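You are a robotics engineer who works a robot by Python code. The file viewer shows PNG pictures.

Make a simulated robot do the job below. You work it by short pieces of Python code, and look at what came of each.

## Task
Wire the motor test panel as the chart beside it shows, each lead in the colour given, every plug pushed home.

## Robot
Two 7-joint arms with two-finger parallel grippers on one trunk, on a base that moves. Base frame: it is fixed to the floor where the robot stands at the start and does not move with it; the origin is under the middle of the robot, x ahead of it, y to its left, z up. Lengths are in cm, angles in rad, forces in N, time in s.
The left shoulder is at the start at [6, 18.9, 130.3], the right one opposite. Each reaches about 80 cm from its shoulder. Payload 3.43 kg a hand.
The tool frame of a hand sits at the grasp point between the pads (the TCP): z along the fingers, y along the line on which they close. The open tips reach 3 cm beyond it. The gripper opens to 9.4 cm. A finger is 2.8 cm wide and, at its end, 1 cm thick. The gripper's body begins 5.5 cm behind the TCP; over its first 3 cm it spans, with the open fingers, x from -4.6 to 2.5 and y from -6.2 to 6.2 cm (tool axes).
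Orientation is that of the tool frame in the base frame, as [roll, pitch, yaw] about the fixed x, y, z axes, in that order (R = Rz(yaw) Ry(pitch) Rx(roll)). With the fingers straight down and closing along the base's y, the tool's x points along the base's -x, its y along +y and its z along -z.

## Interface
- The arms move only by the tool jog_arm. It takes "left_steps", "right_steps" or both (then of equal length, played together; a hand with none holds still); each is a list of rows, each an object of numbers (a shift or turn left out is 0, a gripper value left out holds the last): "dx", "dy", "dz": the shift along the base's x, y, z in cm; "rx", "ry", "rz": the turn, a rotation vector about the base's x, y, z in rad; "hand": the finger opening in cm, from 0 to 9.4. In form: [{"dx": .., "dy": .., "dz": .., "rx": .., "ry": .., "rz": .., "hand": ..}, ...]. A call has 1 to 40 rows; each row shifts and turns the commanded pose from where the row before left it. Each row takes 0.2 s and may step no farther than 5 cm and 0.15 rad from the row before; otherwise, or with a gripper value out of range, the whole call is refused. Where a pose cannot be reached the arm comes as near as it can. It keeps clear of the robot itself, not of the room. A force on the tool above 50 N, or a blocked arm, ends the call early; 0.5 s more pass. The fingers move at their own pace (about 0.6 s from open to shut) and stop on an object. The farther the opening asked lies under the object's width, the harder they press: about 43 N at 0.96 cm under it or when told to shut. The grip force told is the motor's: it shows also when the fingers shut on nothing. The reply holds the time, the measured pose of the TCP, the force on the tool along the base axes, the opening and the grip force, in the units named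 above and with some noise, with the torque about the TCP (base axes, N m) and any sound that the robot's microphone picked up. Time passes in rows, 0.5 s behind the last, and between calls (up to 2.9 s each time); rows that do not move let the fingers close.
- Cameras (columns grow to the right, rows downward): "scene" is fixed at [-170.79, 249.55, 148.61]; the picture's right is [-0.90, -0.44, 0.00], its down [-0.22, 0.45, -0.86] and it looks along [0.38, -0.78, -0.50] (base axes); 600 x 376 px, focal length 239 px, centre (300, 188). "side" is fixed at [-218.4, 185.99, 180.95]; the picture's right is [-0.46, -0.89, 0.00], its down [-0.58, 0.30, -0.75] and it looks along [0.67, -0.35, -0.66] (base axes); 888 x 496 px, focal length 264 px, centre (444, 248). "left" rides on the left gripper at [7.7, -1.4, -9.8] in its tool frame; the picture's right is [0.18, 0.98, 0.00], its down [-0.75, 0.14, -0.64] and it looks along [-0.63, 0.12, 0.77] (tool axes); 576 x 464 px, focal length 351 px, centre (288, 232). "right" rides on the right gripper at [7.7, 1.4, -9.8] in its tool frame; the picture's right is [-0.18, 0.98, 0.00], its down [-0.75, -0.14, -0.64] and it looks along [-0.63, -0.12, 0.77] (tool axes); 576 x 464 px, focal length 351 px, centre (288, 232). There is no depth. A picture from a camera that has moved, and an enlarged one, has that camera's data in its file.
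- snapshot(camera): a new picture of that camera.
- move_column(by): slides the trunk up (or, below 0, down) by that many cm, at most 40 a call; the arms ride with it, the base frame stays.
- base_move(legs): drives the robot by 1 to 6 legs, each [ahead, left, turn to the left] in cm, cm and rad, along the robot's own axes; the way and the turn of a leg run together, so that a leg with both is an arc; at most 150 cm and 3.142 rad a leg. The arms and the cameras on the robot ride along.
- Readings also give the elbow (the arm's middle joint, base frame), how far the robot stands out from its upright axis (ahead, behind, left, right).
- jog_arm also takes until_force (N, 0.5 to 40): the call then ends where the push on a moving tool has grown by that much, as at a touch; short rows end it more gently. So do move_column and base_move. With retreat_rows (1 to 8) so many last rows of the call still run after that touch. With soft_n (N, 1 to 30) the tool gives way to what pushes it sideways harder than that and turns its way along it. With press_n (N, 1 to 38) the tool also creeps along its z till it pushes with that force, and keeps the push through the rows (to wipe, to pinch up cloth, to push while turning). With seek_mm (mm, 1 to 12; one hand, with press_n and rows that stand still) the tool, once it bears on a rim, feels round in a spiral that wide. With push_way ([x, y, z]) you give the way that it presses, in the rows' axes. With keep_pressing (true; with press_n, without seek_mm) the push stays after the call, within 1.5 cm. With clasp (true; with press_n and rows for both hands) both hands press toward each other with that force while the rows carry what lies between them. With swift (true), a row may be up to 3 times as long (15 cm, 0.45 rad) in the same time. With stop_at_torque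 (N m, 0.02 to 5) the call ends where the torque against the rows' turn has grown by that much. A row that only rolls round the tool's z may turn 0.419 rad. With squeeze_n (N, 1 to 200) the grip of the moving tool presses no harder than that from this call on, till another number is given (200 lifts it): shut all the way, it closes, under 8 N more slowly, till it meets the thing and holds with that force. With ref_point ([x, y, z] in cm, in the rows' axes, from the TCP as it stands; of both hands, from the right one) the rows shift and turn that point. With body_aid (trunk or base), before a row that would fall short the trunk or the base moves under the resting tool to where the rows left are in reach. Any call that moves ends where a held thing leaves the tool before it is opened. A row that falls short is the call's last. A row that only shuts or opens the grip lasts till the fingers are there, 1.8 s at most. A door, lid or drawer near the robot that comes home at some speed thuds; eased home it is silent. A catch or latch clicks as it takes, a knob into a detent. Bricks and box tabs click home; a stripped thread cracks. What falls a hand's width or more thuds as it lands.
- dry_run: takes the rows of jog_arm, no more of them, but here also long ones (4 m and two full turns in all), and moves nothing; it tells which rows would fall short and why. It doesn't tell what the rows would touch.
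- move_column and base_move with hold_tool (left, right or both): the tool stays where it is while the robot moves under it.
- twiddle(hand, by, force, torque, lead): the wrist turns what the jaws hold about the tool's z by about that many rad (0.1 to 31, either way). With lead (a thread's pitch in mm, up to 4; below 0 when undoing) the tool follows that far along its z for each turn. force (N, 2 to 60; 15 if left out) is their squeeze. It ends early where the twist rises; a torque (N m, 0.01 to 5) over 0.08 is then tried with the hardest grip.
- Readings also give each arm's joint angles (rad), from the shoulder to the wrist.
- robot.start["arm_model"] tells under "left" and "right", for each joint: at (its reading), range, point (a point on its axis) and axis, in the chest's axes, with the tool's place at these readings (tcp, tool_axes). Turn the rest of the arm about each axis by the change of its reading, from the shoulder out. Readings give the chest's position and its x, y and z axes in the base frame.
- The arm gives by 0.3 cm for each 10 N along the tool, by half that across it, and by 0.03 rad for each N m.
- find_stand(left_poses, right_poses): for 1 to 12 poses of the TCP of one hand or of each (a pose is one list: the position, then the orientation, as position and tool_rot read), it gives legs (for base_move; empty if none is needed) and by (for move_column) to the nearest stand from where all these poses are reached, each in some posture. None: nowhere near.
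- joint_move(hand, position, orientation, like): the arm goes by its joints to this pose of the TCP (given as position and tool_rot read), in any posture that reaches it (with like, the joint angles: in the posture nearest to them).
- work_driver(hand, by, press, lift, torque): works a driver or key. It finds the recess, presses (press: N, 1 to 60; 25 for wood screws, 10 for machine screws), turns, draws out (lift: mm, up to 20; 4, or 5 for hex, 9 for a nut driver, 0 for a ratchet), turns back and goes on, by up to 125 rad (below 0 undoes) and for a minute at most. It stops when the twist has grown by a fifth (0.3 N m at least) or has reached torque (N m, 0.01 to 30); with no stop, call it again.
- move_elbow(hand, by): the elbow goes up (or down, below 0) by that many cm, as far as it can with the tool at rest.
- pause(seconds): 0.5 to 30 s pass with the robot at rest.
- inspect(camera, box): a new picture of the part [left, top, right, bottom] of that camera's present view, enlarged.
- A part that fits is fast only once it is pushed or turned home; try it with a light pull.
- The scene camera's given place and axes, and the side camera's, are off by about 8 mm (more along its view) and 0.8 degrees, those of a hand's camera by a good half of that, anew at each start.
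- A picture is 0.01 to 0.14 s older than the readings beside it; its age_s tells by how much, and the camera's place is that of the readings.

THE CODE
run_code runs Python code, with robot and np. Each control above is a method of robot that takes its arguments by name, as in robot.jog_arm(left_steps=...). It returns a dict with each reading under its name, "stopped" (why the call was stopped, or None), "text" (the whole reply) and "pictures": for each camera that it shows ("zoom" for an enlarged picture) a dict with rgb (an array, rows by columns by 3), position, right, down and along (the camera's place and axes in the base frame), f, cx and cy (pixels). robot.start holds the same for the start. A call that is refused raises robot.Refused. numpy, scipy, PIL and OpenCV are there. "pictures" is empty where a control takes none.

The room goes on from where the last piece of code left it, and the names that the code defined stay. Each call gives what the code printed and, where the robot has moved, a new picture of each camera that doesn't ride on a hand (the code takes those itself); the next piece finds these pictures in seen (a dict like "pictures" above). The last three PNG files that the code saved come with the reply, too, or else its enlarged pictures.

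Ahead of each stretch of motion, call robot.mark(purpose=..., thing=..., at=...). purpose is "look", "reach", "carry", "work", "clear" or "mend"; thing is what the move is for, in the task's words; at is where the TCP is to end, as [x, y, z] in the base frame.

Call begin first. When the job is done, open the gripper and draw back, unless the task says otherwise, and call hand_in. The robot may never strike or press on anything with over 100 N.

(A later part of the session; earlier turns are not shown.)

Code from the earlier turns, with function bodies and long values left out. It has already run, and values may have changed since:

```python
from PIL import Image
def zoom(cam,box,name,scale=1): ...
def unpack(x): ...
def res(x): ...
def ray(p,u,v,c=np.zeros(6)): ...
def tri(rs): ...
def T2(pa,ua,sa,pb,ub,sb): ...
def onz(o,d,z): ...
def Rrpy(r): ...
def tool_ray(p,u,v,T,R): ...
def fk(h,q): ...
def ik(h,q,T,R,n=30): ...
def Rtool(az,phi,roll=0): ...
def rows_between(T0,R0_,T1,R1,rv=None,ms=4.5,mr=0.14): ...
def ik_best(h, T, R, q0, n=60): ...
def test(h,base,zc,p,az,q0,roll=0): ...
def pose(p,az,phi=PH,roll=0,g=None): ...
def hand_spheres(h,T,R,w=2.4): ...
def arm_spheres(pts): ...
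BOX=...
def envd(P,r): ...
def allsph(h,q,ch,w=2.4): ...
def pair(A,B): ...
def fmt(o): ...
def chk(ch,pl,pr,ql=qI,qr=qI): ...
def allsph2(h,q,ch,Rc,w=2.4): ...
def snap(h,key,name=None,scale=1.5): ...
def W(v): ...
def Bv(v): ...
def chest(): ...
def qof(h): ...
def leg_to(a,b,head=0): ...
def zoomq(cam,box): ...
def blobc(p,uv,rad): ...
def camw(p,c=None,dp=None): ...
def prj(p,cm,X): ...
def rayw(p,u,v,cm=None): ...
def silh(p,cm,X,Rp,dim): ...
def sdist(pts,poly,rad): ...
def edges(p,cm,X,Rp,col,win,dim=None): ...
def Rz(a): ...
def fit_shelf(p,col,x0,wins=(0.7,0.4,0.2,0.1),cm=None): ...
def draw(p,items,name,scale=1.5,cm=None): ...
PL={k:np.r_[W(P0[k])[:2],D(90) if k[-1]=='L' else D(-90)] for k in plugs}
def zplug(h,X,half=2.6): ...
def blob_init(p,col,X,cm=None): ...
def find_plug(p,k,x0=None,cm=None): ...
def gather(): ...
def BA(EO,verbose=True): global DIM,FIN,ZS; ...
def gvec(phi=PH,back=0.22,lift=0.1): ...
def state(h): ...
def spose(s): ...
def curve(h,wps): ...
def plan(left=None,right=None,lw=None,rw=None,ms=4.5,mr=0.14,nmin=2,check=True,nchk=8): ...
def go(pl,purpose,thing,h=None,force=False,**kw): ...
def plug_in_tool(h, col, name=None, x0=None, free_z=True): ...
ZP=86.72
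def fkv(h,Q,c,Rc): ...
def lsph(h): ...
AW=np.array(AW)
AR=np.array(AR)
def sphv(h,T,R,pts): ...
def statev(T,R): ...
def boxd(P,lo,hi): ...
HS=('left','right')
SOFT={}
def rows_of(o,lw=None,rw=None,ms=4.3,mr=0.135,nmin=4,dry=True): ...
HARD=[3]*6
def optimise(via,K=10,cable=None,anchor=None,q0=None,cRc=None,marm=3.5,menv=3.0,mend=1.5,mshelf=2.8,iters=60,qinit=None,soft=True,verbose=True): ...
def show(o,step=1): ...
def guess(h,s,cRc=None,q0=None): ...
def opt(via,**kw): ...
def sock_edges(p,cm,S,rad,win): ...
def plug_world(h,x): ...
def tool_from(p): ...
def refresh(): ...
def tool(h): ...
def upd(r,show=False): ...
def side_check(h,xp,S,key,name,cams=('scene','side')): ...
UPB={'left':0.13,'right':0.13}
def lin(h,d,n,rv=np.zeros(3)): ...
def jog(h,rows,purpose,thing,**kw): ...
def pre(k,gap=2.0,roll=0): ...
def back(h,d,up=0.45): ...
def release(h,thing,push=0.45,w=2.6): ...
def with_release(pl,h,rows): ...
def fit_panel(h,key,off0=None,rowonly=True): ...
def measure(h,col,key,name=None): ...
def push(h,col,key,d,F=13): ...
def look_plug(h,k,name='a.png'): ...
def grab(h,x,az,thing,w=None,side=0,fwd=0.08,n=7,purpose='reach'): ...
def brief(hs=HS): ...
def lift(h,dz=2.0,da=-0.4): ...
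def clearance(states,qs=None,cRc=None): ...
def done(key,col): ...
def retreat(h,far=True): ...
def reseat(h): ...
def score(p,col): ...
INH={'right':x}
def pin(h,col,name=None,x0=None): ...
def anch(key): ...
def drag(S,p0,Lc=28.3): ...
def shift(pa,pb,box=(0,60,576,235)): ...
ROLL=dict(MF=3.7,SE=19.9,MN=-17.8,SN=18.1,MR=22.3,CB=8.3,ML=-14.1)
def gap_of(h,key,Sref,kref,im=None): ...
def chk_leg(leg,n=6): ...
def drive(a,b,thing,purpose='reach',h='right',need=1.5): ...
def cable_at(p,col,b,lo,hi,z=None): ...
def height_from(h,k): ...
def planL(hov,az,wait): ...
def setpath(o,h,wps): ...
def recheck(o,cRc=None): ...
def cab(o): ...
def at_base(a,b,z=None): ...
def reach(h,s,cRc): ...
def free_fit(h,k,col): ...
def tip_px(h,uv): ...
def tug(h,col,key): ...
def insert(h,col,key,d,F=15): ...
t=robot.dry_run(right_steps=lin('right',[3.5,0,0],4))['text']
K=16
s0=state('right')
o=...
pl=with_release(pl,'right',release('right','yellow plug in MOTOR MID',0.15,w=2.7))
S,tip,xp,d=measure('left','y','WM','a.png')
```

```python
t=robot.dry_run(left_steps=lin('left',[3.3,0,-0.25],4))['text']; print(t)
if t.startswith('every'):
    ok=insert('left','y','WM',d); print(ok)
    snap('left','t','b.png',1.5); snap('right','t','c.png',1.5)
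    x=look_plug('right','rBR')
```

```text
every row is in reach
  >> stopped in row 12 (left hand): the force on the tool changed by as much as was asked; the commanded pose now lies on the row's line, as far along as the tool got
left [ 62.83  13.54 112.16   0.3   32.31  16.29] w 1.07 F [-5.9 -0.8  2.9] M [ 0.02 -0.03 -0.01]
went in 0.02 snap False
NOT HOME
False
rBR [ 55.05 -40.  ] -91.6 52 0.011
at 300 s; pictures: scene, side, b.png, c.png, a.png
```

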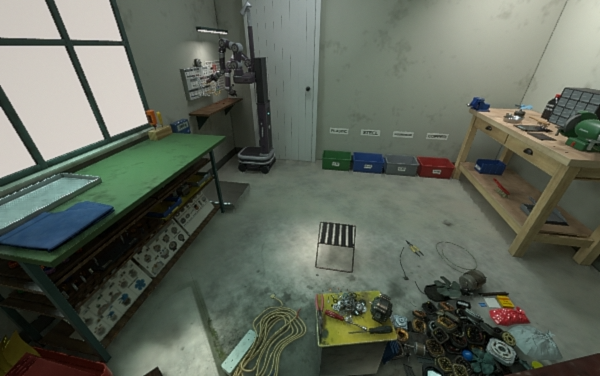

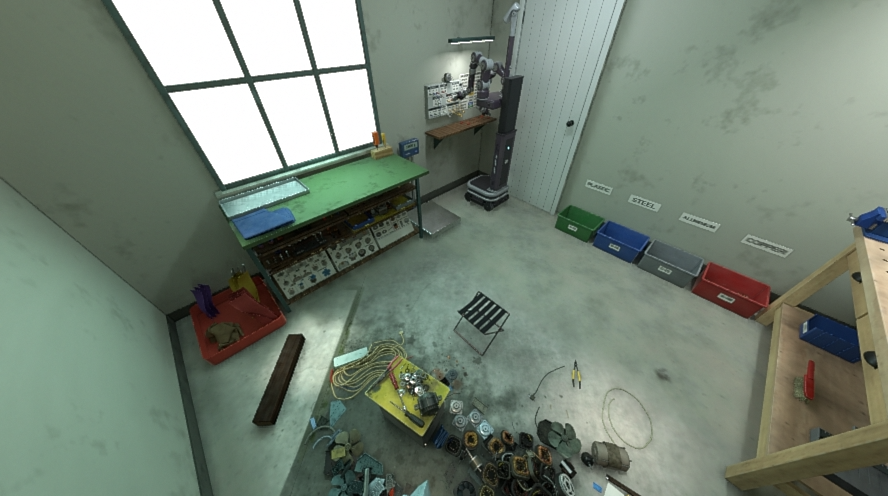

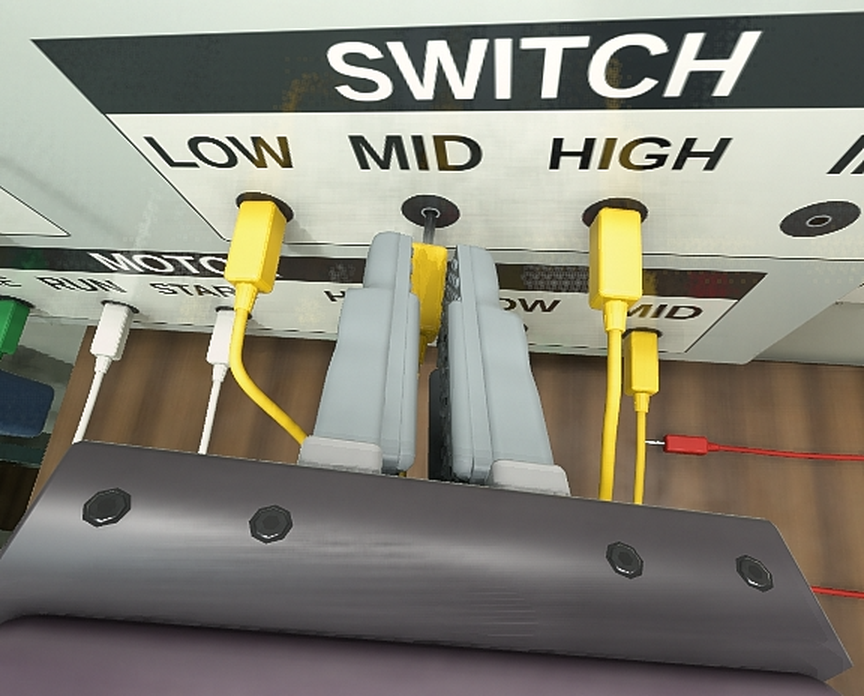

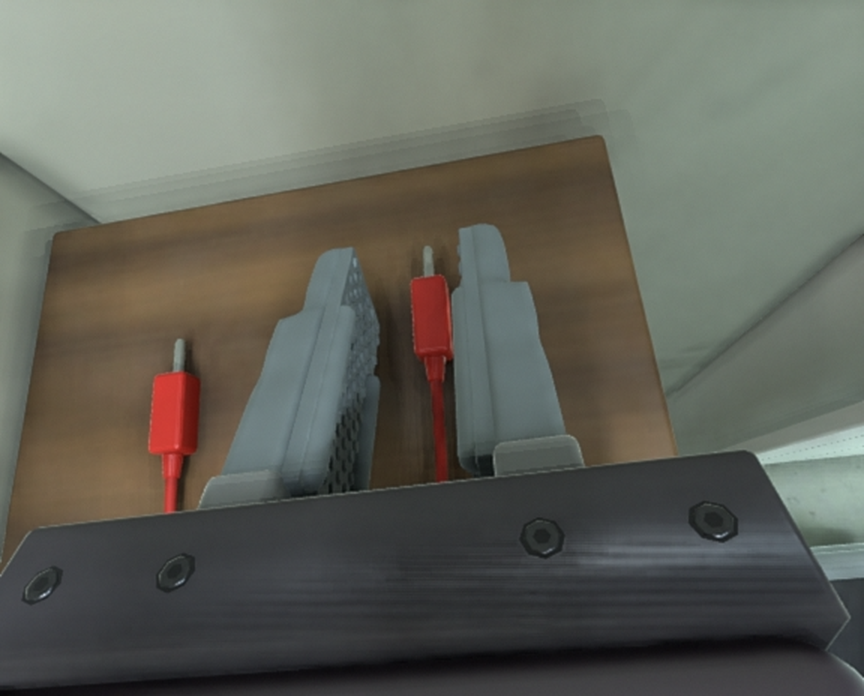

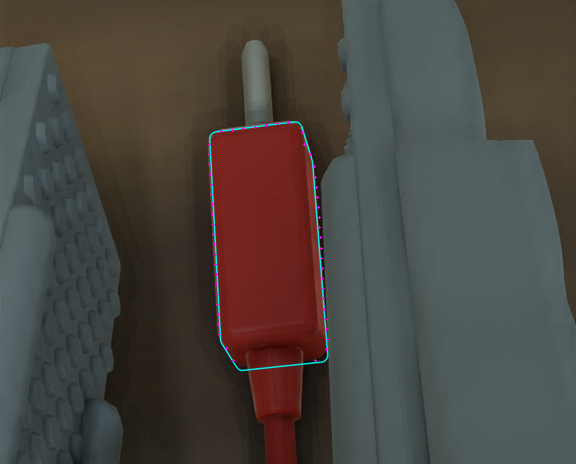

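```python
zp=zoomq('left',[262,122,312,162]); Image.fromarray(zp['rgb'].astype(np.uint8)).save('b.png')
S,tip,xp,d=measure('left','y','WM','a.png')
print(state('left'),UPB)
```

```text
panel off [-0.43  0.22  0.31] sd [0.01 0.   0.02] rot [-0.09  0.08  0.18] [('WM', 39, 0.004), ('WI', 34, 0.002)]
pin shift from body fit: lat -0.01 ax 0.10 contrast 2.62 2.42
in hand [ 0.39  0.   -0.05] [0.93 1.11 0.07] socket-tip [-0.17  0.    0.08]
[ 62.83  13.54 112.16   0.3   32.31  16.29] {'left': 0.13, 'right': 0.13}
at 300 s; pictures: b.png, a.png
```

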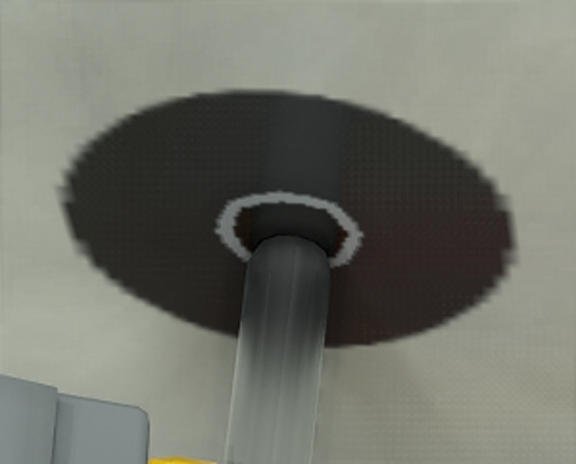

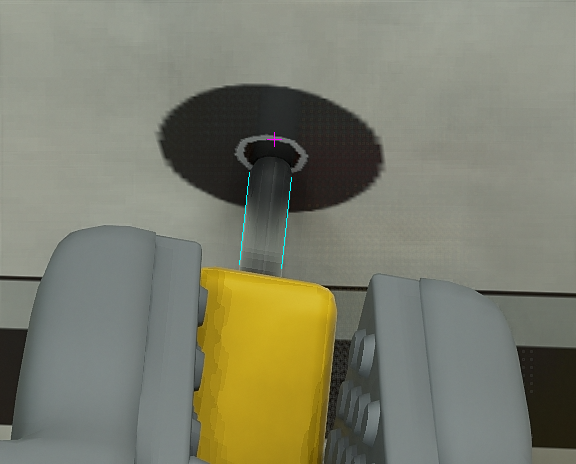

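```python
s0=state('left')
rows=lin('left',[-0.4,0,0.03],1)+lin('left',[-0.05,-0.045,0.13],1)+[{}]+lin('left',[2.8,0,0],14)
r=jog('left',rows,'mend','push the yellow plug into SWITCH MID',until_force=17)
print(state('left')-s0)
snap('left','t','b.png',1.5)
```

```text
>> heard: snap
  >> stopped in row 17 (left hand): the force on the tool changed by as much as was asked; the commanded pose now lies on the row's line, as far along as the tool got
left [ 64.23  13.69 112.35  -0.07  32.7   16.32] w 1.07 F [-7.5 -0.9  1.4] M [-0.05  0.05  0.01]
[ 1.4   0.16  0.19 -0.36  0.39  0.02]
at 304 s; pictures: scene, side, b.png
```

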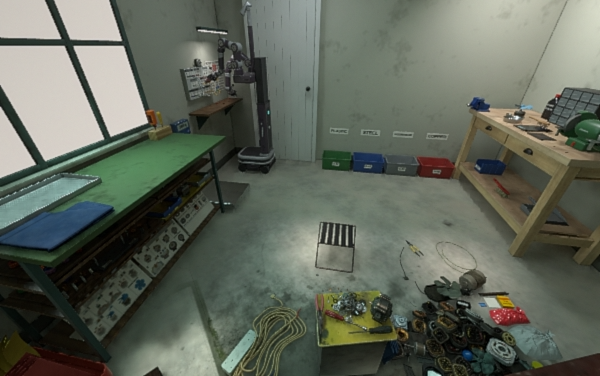

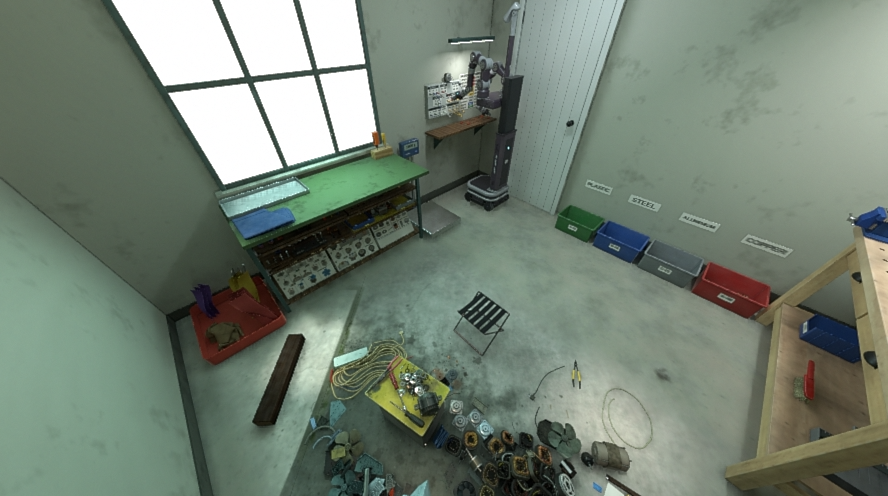

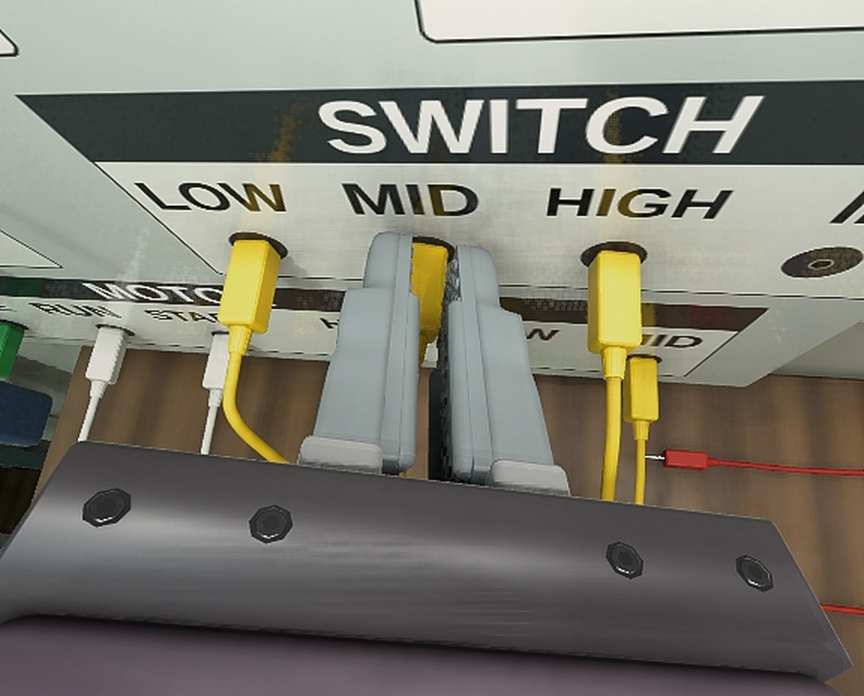

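```python
ok=tug('left','y','WM'); done('WM','y'); ROLL['WM']=16
SOFT['yellow3']=([48.5,4.5,100],[66,14.2,112.5])
if ok:
    x=look_plug('right','rBR')
    ok=grab('right',PL['rBR'],-92,'right plug of the red lead for METER OUT - SWITCH IN',w=None,side=0,fwd=-0.12); print(ok)
    x,p,cm=plug_in_tool('right','r','a.png'); print(x[:3],np.degrees(x[3:])); INH['right']=x.copy()
    zoom('scene',[186,66,246,116],'c.png')
```

```text
left [ 64.19  13.72 112.26  -0.05  31.59  16.32] w 1.07 F [ 6.5 -1.4  1. ] M [-0.07 -0.21 -0.17]
held True
rBR [ 55.08 -40.09] -91.8 45 0.008
every row is in reach
  >> stopped in row 7 (right hand): the force on the tool changed by as much as was asked; the commanded pose now lies on the row's line, as far along as the tool got
left [ 64.1  13.7 112.3  -0.3  31.7  16.2] w 1.07 F [ 2.5 -1.7 -1. ] q [-0.18 -0.13  1.25  1.91  0.36 -0.94  2.77]
right [ 54.9 -39.9  86.5 -92.1  32.2   0.2] w 2.66 F [-1.   1.3  1.3] q [-0.12  1.07  1.23  0.7   1.81 -1.04  2.98]
touch z 86.5 -> [ 54.77 -39.93  86.71 -91.94  32.26   0.1 ] w 1.08 grip 43.2
True
[0.16 0.01 0.03] [ 0.75  0.09 -1.3 ]
c.png 7.52 times; it has an f, cx and cy of its own (376, 600, 3) 1798.7 931.7 917.4
at 309 s; pictures: scene, side, a.png, c.png
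```

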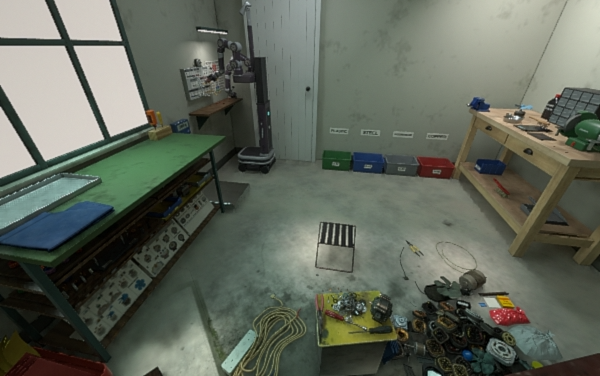

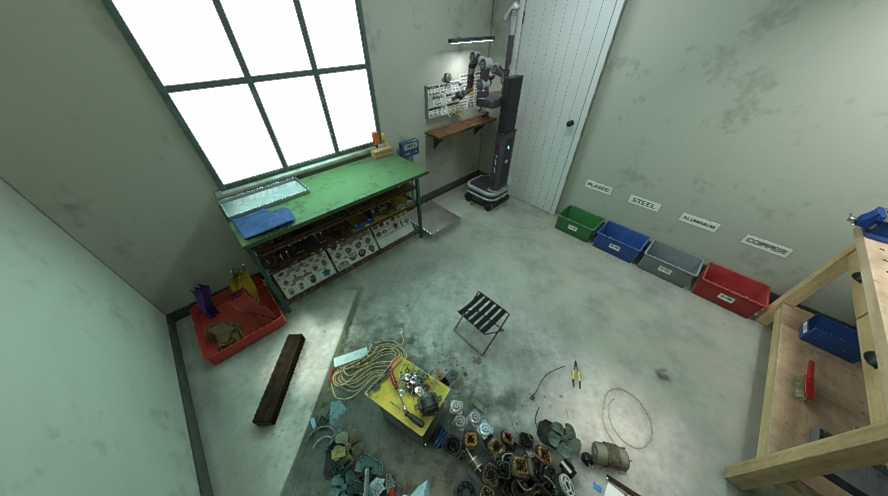

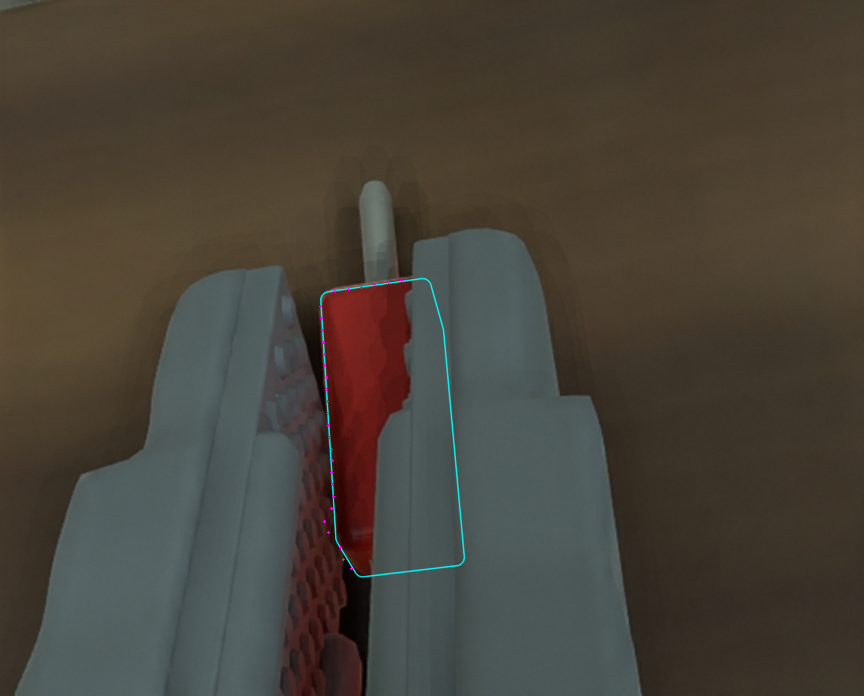

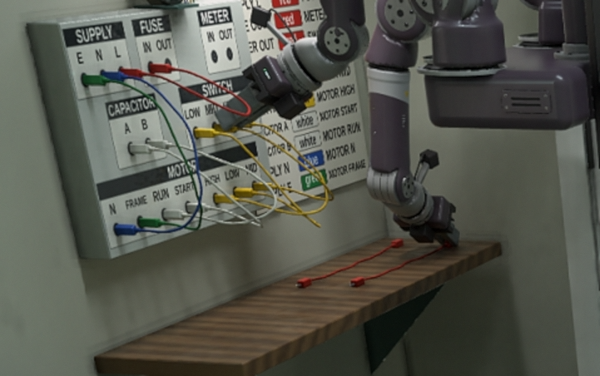

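```python
p0=zoomq('left',[250,125,330,189]); Image.fromarray(p0['rgb'].astype(np.uint8)).save('a.png')
s0=state('left')
r=jog('left',lin('left',[1.0,0,0],7),'work','press the yellow plug home in SWITCH MID',until_force=12)
print(state('left')-s0)
p1=zoomq('left',[250,125,330,189]); Image.fromarray(p1['rgb'].astype(np.uint8)).save('b.png')
```

```text
>> stopped in row 7 (left hand): the force on the tool changed by as much as was asked; the commanded pose now lies on the row's line, as far along as the tool got
left [ 64.2   13.69 112.28  -0.23  32.28  16.38] w 1.07 F [-6.  -0.5  4.1] M [-0.   -0.04  0.  ]
[ 0.12 -0.02 -0.01  0.06  0.58  0.2 ]
at 312 s; pictures: scene, side, a.png, b.png
```

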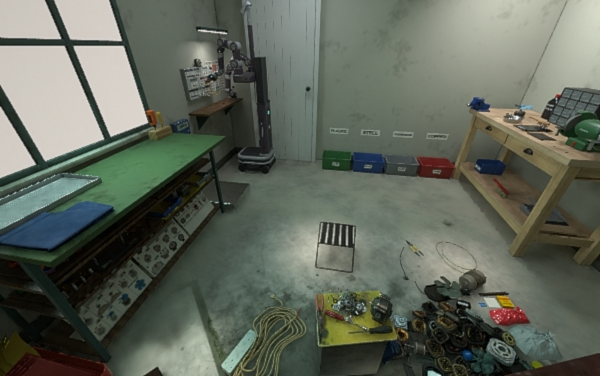

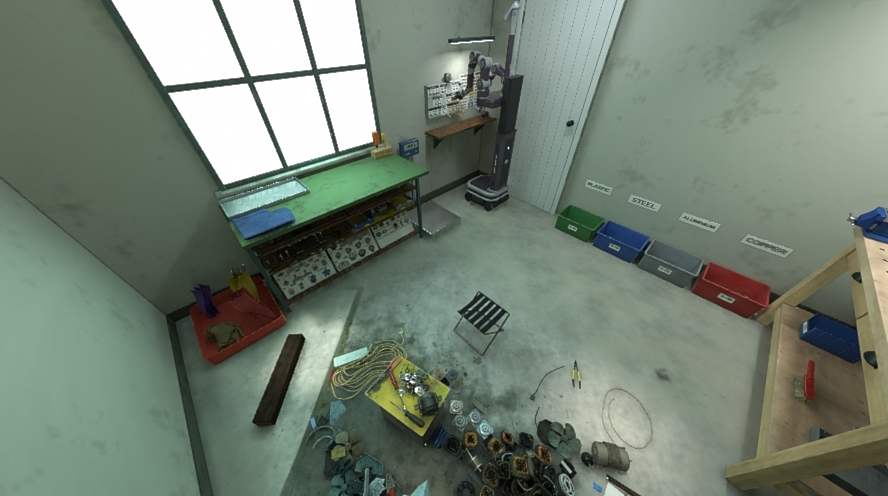

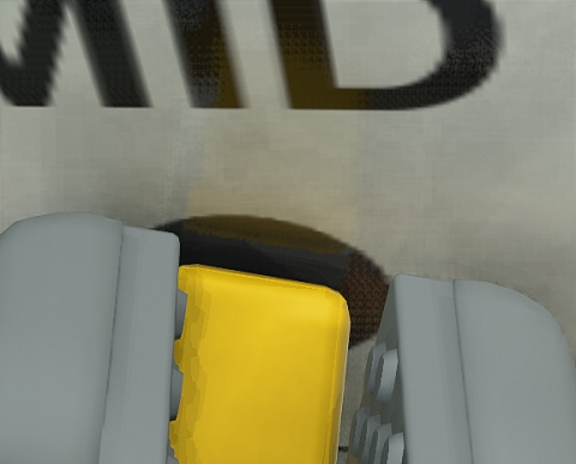

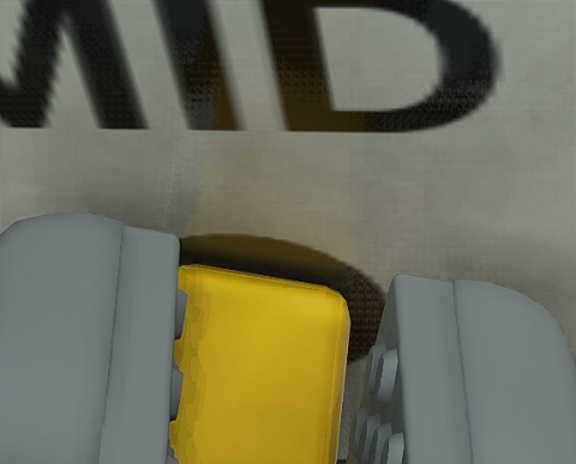

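```python
wait=np.array([55.5,-38.3,91,-87,75,0.]); K=16; s0=state('right')
oo={'S':{'right':np.zeros((K,6))}}; rp=[(1,s0+[0,0.2,1.4,0,1,0]),(4,[55.1,-39.1,90.2,-90,46,0]),(10,wait),(K,wait)]
setpath(oo,'right',rp); dr=drag(oo['S']['right'],PL['rBL']); print(dr,PL['rBL']); az=78
o=opt({'left':retreat('left',False)+[(K-1,[dr[0]-0.5,dr[1]-1.5,ZP+5,az-3,33,0],[.1,.1,.1,.03,.03,.03]),(K,[dr[0]-0.2,dr[1]-0.7,ZP+2.6,az,32,0],HARD)],
       'right':[(k,oo['S']['right'][k-1],[1,1,1,.3,.3,.1]) for k in(1,2,4,6,8,10,13,16)]},K=K,mshelf=2.2)
setpath(o,'right',rp); show(o); recheck(o); pl=rows_of(o,ms=4.0,lw=(0.6,2.9))
```

```text
[55.62 -4.02  1.56] [55.66 -3.94  1.55]
costs [np.float64(2.31), np.float64(2.3), np.float64(34.31)] {'l-panel': (1.3, 1), 'l-shelf': (2.6, 16), 'l-pWM': (0.5, 1), 'l-yellow1': (0.6, 1), 'l-yellow2': (0.6, 1), 'l-yellow3': (0.4, 6), 'l-chest': (2.5, 4), 'r-shelf': (1.2, 1), 'arms': (3.0, 16)} 
   left end [55.4 -4.7 89.3 78.  32.  -0. ] q [-0.95  1.58  0.23  0.87  2.45 -1.35  2.79]
   right end [ 55.5 -38.3  91.  -86.1  71.4  -9.2] q [ 0.21  0.5   1.44  0.83  2.42 -0.56  1.93]
[[ 62  13 114   1  32  17  55 -40  88 -92  33   0  22]
 [ 59  13 115   3  33  17  55 -39  89 -92  36   0  22]
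 [ 58  11 115   6  34  16  55 -39  90 -91  41   0  20]
 [ 58   9 115  10  34  15  55 -39  90 -90  46   0  18]
 [ 57   7 114  15  34  14  55 -39  90 -89  51   0  15]
 [ 57   4 113  20  33  12  55 -39  91 -89  58   0  13]
 [ 57   2 112  25  32  11  55 -39  91 -88  64   0  10]
 [ 57   1 110  31  32  10  55 -38  91 -88  69   0   9]
 [ 56   0 107  37  31   9  55 -38  91 -87  73   0   7]
 [ 56  -1 105  43  31   8  56 -38  91 -87  75   0   6]
 [ 56  -2 102  49  30   6  56 -38  91 -87  75   0   5]
 [ 56  -3 100  55  30   5  56 -38  91 -87  75   0   5]
 [ 56  -4  97  61  30   4  56 -38  91 -87  75   0   6]
 [ 56  -4  94  67  31   2  56 -38  91 -87  75   0   5]
 [ 55  -5  92  72  31   1  56 -38  91 -87  75   0   4]
 [ 55  -5  89  78  32   0  56 -38  91 -87  75   0   3]]
{'l-panel': (1.3, 1), 'l-pWM': (0.5, 1), 'l-yellow1': (0.6, 1), 'l-yellow2': (0.6, 1), 'l-yellow3': (0.4, 6), 'r-shelf': (1.3, 1), 'arms': (3.6, 16), 'r-side': (2.0, 10)}
n 15 every row is in reach
at 312 s; pictures: scene, side
```

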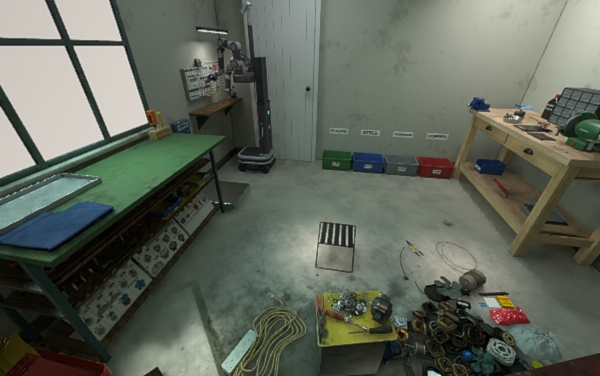

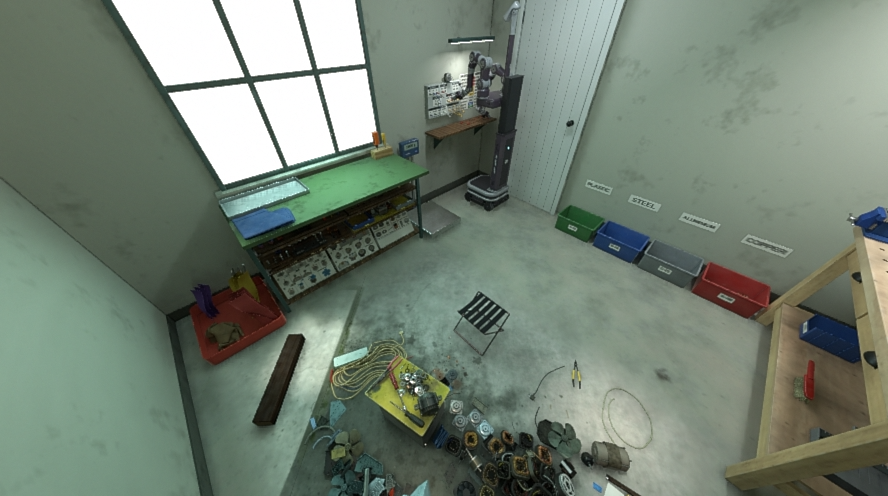

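```python
wait=np.array([55.5,-38.1,91,-87,74,-4.]); rp=[(1,s0+[0,0.2,1.4,0,1,0]),(4,[55.1,-39.1,90.2,-90,46,-1]),(10,wait),(K,wait)]
setpath(o,'right',rp); recheck(o); pl=rows_of(o,ms=4.0,lw=(0.6,2.9))
pl=with_release(pl,'left',release('left','yellow plug in SWITCH MID',0))
r=go(pl,'reach','left plug of the red lead for METER OUT - SWITCH IN','left')
snap('left','t','b.png',1.5)
zoom('side',[420,76,490,132],'c.png')
x=look_plug('left','rBL'); free_fit('left','rBL','r')
```

```text
{'l-panel': (1.3, 1), 'l-pWM': (0.5, 1), 'l-yellow1': (0.6, 1), 'l-yellow2': (0.6, 1), 'l-yellow3': (0.4, 6), 'r-shelf': (1.3, 1), 'arms': (3.2, 16)}
n 15 every row is in reach
left [55.6 -4.8 89.3 78.2 31.4  0.1] w 2.85 F [-0.5 -0.9 -0.6] q [-0.95  1.53  0.43  0.66  2.45 -1.41  2.75]
right [ 55.6 -38.   91.  -86.9  74.1  -3.9] w 1.08 F [ 0.2 -0.2 -0.1] q [ 0.25  0.61  1.09  1.25  2.08 -0.33  2.3 ]
c.png 8.86 times; it has an f, cx and cy of its own (496, 888, 3) 2339.4 346.6 1523.4
rBL [55.39 -4.06] 89.7 52 0.008
rBL shift [ 0.01  0.05 -0.09] rot [ 1.57  3.19 -0.31] sd [0.01 0.02 0.06] [0.37 1.33 0.22] res 0.003864598072788643
at 317 s; pictures: scene, side, b.png, c.png, a.png
```

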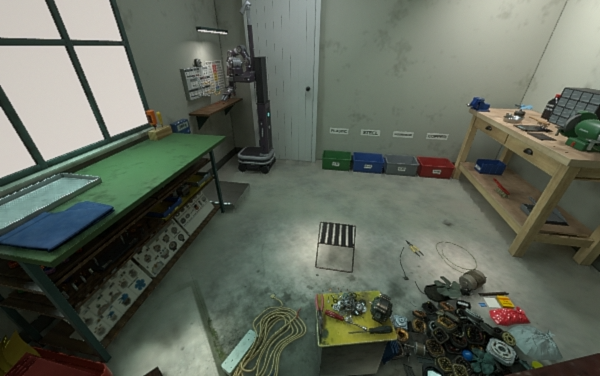

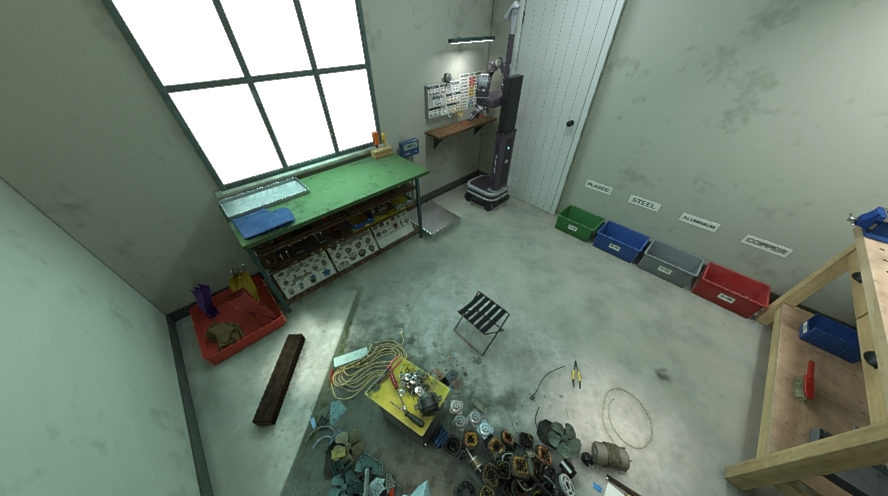

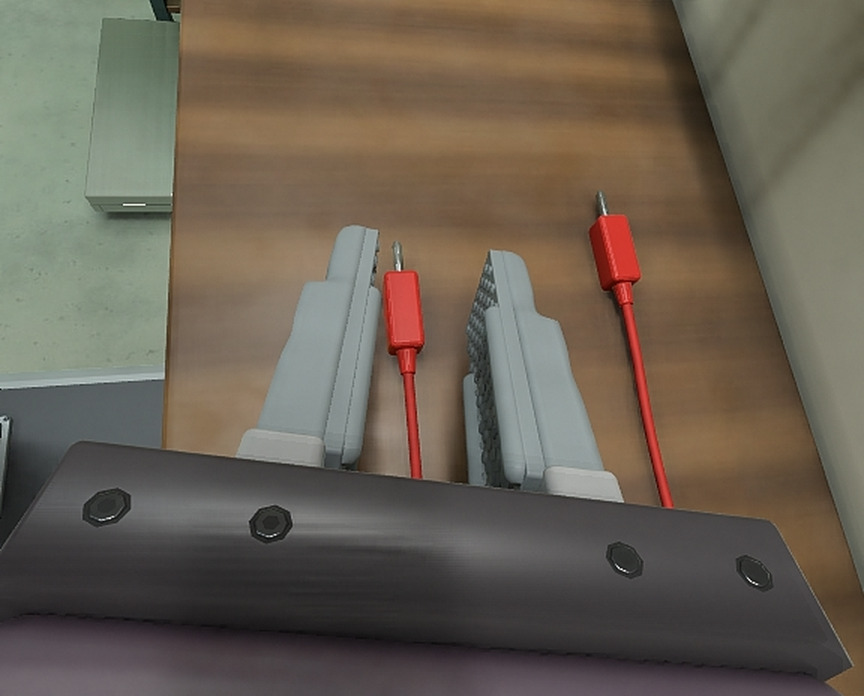

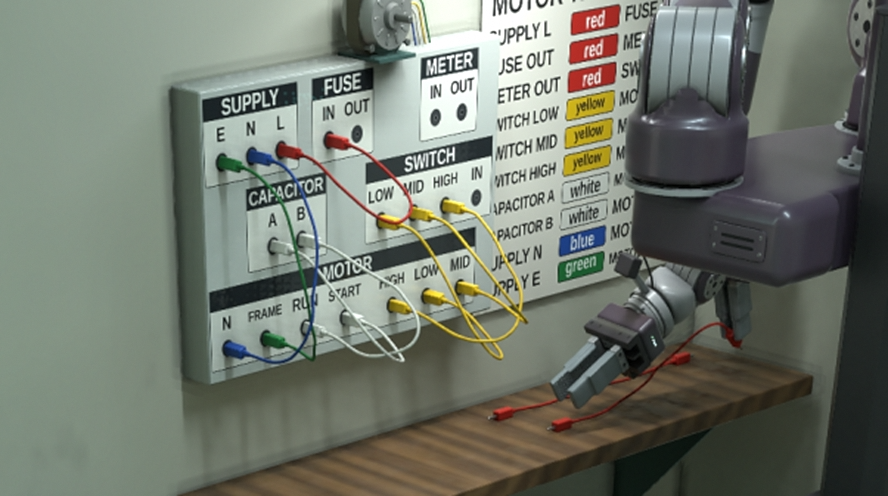

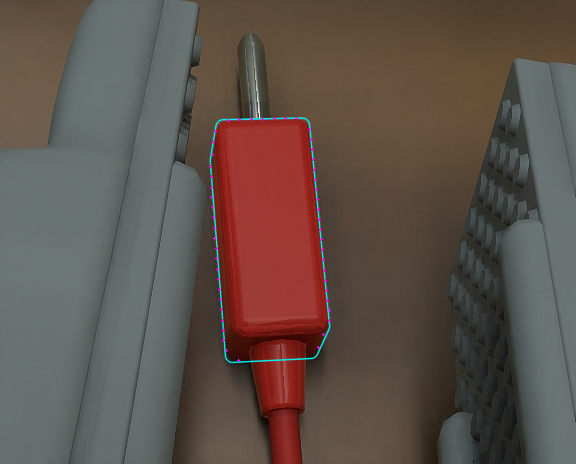

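```python
ok=grab('left',PL['rBL'],78,'left plug of the red lead for METER OUT - SWITCH IN',w=None,side=0,fwd=0.05); print(ok)
x,p,cm=plug_in_tool('left','r','a.png'); print(x[:3],np.degrees(x[3:])); INH['left']=x.copy()
if ok:
    K=18
    o=opt({'left':[(1,state('left')+[0,0,1.9,0,0,0],[.3,.3,.6,.1,.1,.1]),(K,[56,15,125,15,42,15],[.2,.1,.1,.02,.02,.01])],
       'right':[(K-2,[59,-1,112.5,-8,34,0],[.1,.2,.2,.02,.02,0]),(K,pre('WI',1.5,3),[3,3,3,3,3,.03])]},K=K,cable=28.0,mshelf=2.4)
    show(o); recheck(o); pl=rows_of(o,ms=4.0)
```

```text
every row is in reach
  >> stopped in row 7 (left hand): the force on the tool changed by as much as was asked; the commanded pose now lies on the row's line, as far along as the tool got
left [55.5 -3.9 86.6 78.1 31.6 -0. ] w 2.85 F [ 0.1 -0.1  0.1] q [-0.94  1.63  0.39  0.6   2.44 -1.4   2.76]
right [ 55.6 -38.   91.  -86.9  74.1  -3.9] w 1.08 F [ 1.  -0.1 -0.1] q [ 0.25  0.61  1.09  1.25  2.08 -0.33  2.3 ]
touch z 86.56 -> [55.34 -3.9  86.65 78.13 32.09 -0.16] w 1.07 grip 43.2
True
[ 0.1  -0.03 -0.02] [-0.97  0.78 -0.33]
costs [np.float64(13.19), np.float64(2.27), np.float64(2.42)] {'l-shelf': (1.7, 1), 'l-yellow2': (2.5, 11), 'l-yellow3': (0.6, 10), 'r-panel': (1.6, 18), 'r-yellow2': (2.1, 18), 'r-yellow3': (-0.1, 18), 'arms': (3.4, 9)} cable 26.9..16.6
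   left end [ 56.1  14.  124.   35.4  51.2  -1.5] q [-0.35 -0.15  0.28  2.42  1.81 -0.54  2.15]
   right end [ 61.6   2.7 112.3  -0.   32.    4.4] q [-0.99  0.05  1.29  1.38  1.25 -0.82  2.75]
[[ 55  -4  89  75  36   0  56 -37  93 -83  69  -6  27   3]
 [ 56  -3  91  71  40   1  56 -36  94 -79  67  -6  26   4]
 [ 56  -2  93  67  46   1  57 -35  96 -74  66  -5  26   4]
 [ 56  -1  96  63  52   1  57 -33  97 -69  65  -4  25   3]
 [ 56  -1  99  59  57   0  57 -31  99 -63  64  -2  25   3]
 [ 57   0 102  55  60  -2  58 -29 100 -58  62  -1  24   3]
 [ 57   0 105  52  62  -4  58 -27 101 -52  60   1  22   4]
 [ 57   1 108  50  64  -5  58 -24 103 -46  58   2  21   3]
 [ 58   1 110  47  64  -7  58 -22 104 -41  56   3  20   3]
 [ 58   2 113  45  63  -8  58 -19 105 -35  53   4  19   3]
 [ 58   4 115  43  62  -8  58 -16 107 -30  50   5  18   3]
 [ 58   5 116  42  61  -8  58 -13 108 -25  47   5  17   3]
 [ 57   7 118  40  59  -8  59 -10 109 -20  44   5  16   4]
 [ 57   8 119  39  58  -7  59  -7 110 -16  41   6  15   4]
 [ 57  10 120  38  56  -6  59  -4 111 -11  39   6  15   3]
 [ 57  11 122  37  55  -4  60  -1 112  -7  36   6  15   4]
 [ 56  13 123  36  53  -3  61   1 112  -4  34   5  15   3]
 [ 56  14 124  35  51  -1  62   3 112   0  32   4  17   4]]
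{'l-shelf': (1.7, 1), 'arms': (2.8, 12), 'l-yellow3': (0.6, 10), 'r-yellow3': (-0.1, 18), 'r-panel': (1.6, 18), 'r-yellow2': (2.1, 18)}
n 17 every row is in reach
at 320 s; pictures: scene, side, a.png
```

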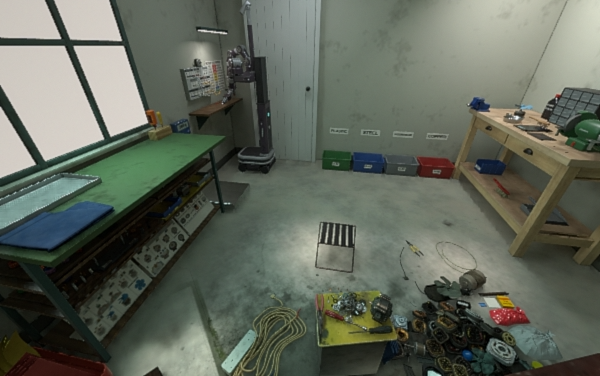

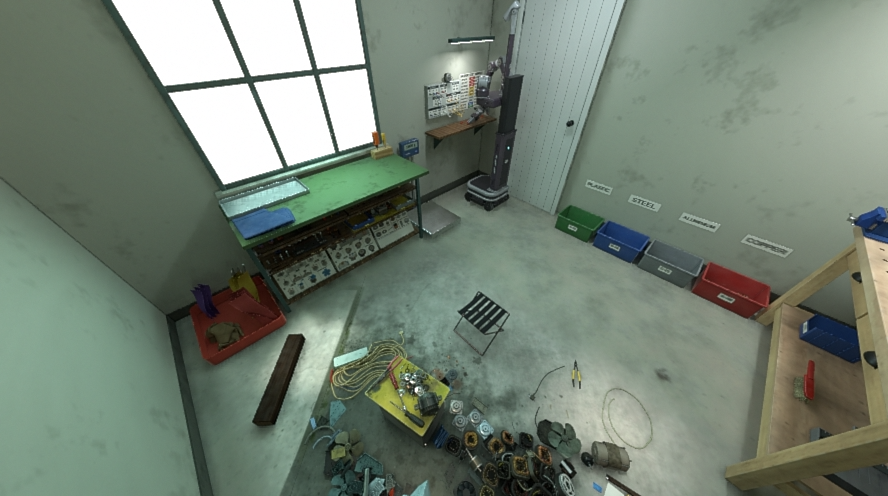

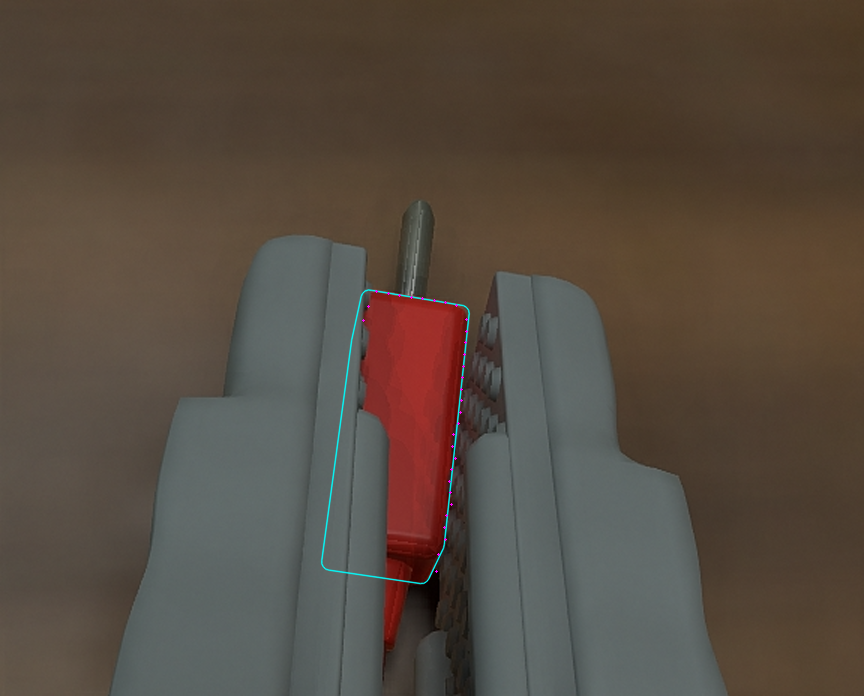

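```python
pa=zoom('scene',[190,20,235,48],'a.png'); pb=zoom('side',[442,28,502,58],'b.png')
```

```text
a.png 13.33 times; it has an f, cx and cy of its own (376, 600, 3) 3189.1 1466.7 2241.3
b.png 14.80 times; it has an f, cx and cy of its own (496, 888, 3) 3909.0 29.6 3282.0
at 320 s; pictures: a.png, b.png
```

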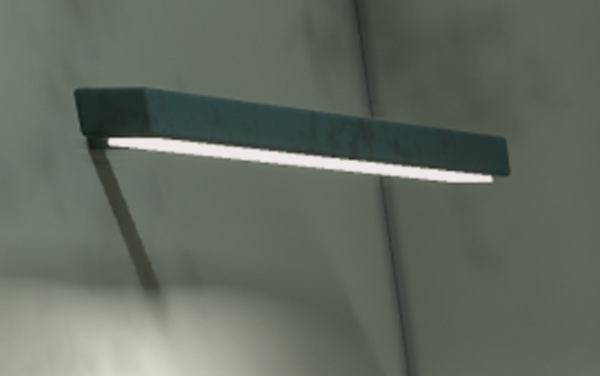

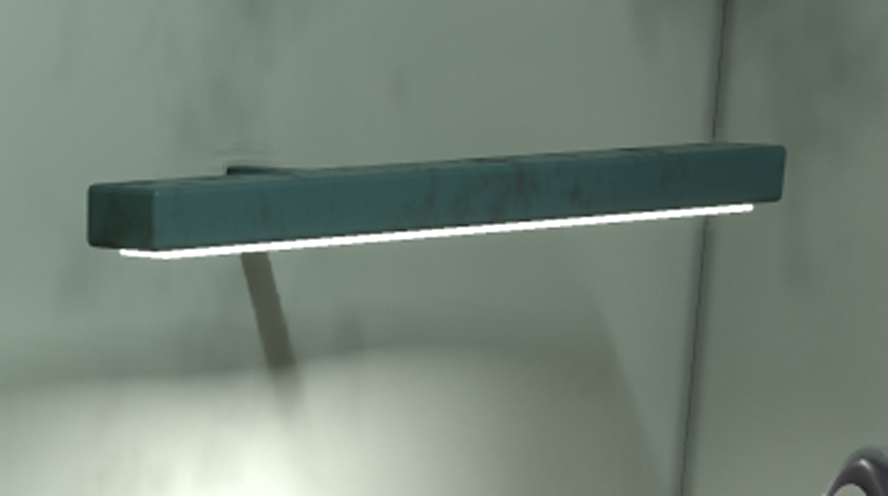

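```python
for ub,ua in(((154,250),(153,137)),((782,200),(510,175)),((88,245),(81,135)),((155,185),(146,89))):
    print(T2(pb,ub,1,pa,ua,1))
print(AW.round(2),AR)
```

```text
(array([ 49.22,  30.54, 161.98]), array([0.06, 0.06]))
(array([ 48.93, -29.02, 162.06]), array([0.01, 0.01]))
(array([ 54.83,  30.59, 162.05]), array([0.04, 0.04]))
(array([ 49.1 ,  30.62, 164.95]), array([0.14, 0.14]))
[[0.   1.   0.   0.   0.   0.   0.  ]
 [0.   0.67 0.33 0.   0.   0.   0.  ]
 [0.   0.33 0.67 0.   0.   0.   0.  ]
 [0.   0.   1.   0.   0.   0.   0.  ]
 [0.   0.   0.67 0.33 0.   0.   0.  ]
 [0.   0.   0.33 0.67 0.   0.   0.  ]
 [0.   0.   0.   1.   0.   0.   0.  ]
 [0.   0.   0.   0.5  0.5  0.   0.  ]
 [0.   0.   0.   0.   1.   0.   0.  ]
 [0.   0.   0.   0.   0.75 0.25 0.  ]
 [0.   0.   0.   0.   0.5  0.5  0.  ]
 [0.   0.   0.   0.   0.25 0.75 0.  ]] [5.5 5.5 5.5 5.2 5.2 5.2 4.8 4.8 3.9 3.9 3.9 3.9]
at 320 s; pictures: none, as the robot has not moved
```

```python
BOX['lamp']=([49,-29,161.2],[71,31,165.2])
recheck(o)
def lampd():
    c,Rc=chest(); return {h:round(float((boxd(sphv(h,*fkv(h,qof(h)[None],c,Rc))[0][0],*BOX['lamp'])-sphv(h,*fkv(h,qof(h)[None],c,Rc))[1]).min()),1) for h in HS}
for h,s in(('left',o['S']['left'][-1]),('right',pre('WI',-1.4,4)),('left',pre('EO',-1.4,12)),('right',pre('EI',-1.4,3)),('left',pre('FO',-1.4,20))):
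    q,e=reach(h,s,chest()); P,r_=sphv(h,*fkv(h,q[None],*chest())); print(h,s.round(0),q,round(e,2),(boxd(P[0],*BOX['lamp'])-r_).min().round(1))
r=go(pl,'carry','red plug to SWITCH IN','right'); print(lampd())
snap('right','t','b.png',1.5)
zoom('scene',[186,56,246,106],'c.png')
S,tip,xp,d=measure('right','r','WI','a.png')
```

```text
{'l-shelf': (1.7, 1), 'arms': (2.8, 12), 'l-yellow3': (0.6, 10), 'r-yellow3': (-0.1, 18), 'r-panel': (1.6, 18), 'r-yellow2': (2.1, 18)}
left [ 56.  14. 124.  35.  51.  -1.] [-0.34 -0.17  0.3   2.41  1.81 -0.54  2.13] 0.0 9.9
right [ 64.   3. 112.   0.  32.   4.] [-0.91  0.17  1.16  1.39  1.17 -0.79  2.75] 0.0 13.2
left [ 64.   6. 122.   0.  32.  12.] [-0.46 -0.03  0.62  2.24  0.74 -0.78  2.66] 0.0 7.9
right [ 64.  10. 122.   0.  32.   3.] [-1.03  0.27  0.74  1.42  1.57 -0.8   2.32] 0.0 11.0
left [ 64.  23. 122.   0.  32.  20.] [ 0.26 -0.01  0.59  2.32 -0.07 -0.81  2.76] 0.0 7.2
left [ 56.1  13.9 123.9  35.4  51.2  -1.6] w 1.07 F [ 1.1  0.3 -0.1] q [-0.37 -0.33  0.54  2.27  1.93 -0.57  2.02]
right [ 61.7   2.8 112.5  -0.2  31.8   4.4] w 1.08 F [ 0.8 -0.1  0.2] q [-0.98 -0.08  1.48  1.23  1.32 -0.79  2.63]
{'left': 10.8, 'right': 16.4}
c.png 7.52 times; it has an f, cx and cy of its own (376, 600, 3) 1798.7 931.7 992.6
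panel off [-0.24  0.28  0.38] sd [0.05 0.01 0.06] rot [ 0.   -0.01 -0.01] [('WI', 40, 0.002)]
pin shift from body fit: lat 0.01 ax 0.04 contrast 4.02 4.36
in hand [0.2  0.01 0.  ] [-0.74  0.28 -0.15] socket-tip [ 1.33 -0.18 -0.18]
at 325 s; pictures: scene, side, b.png, c.png, a.png
```

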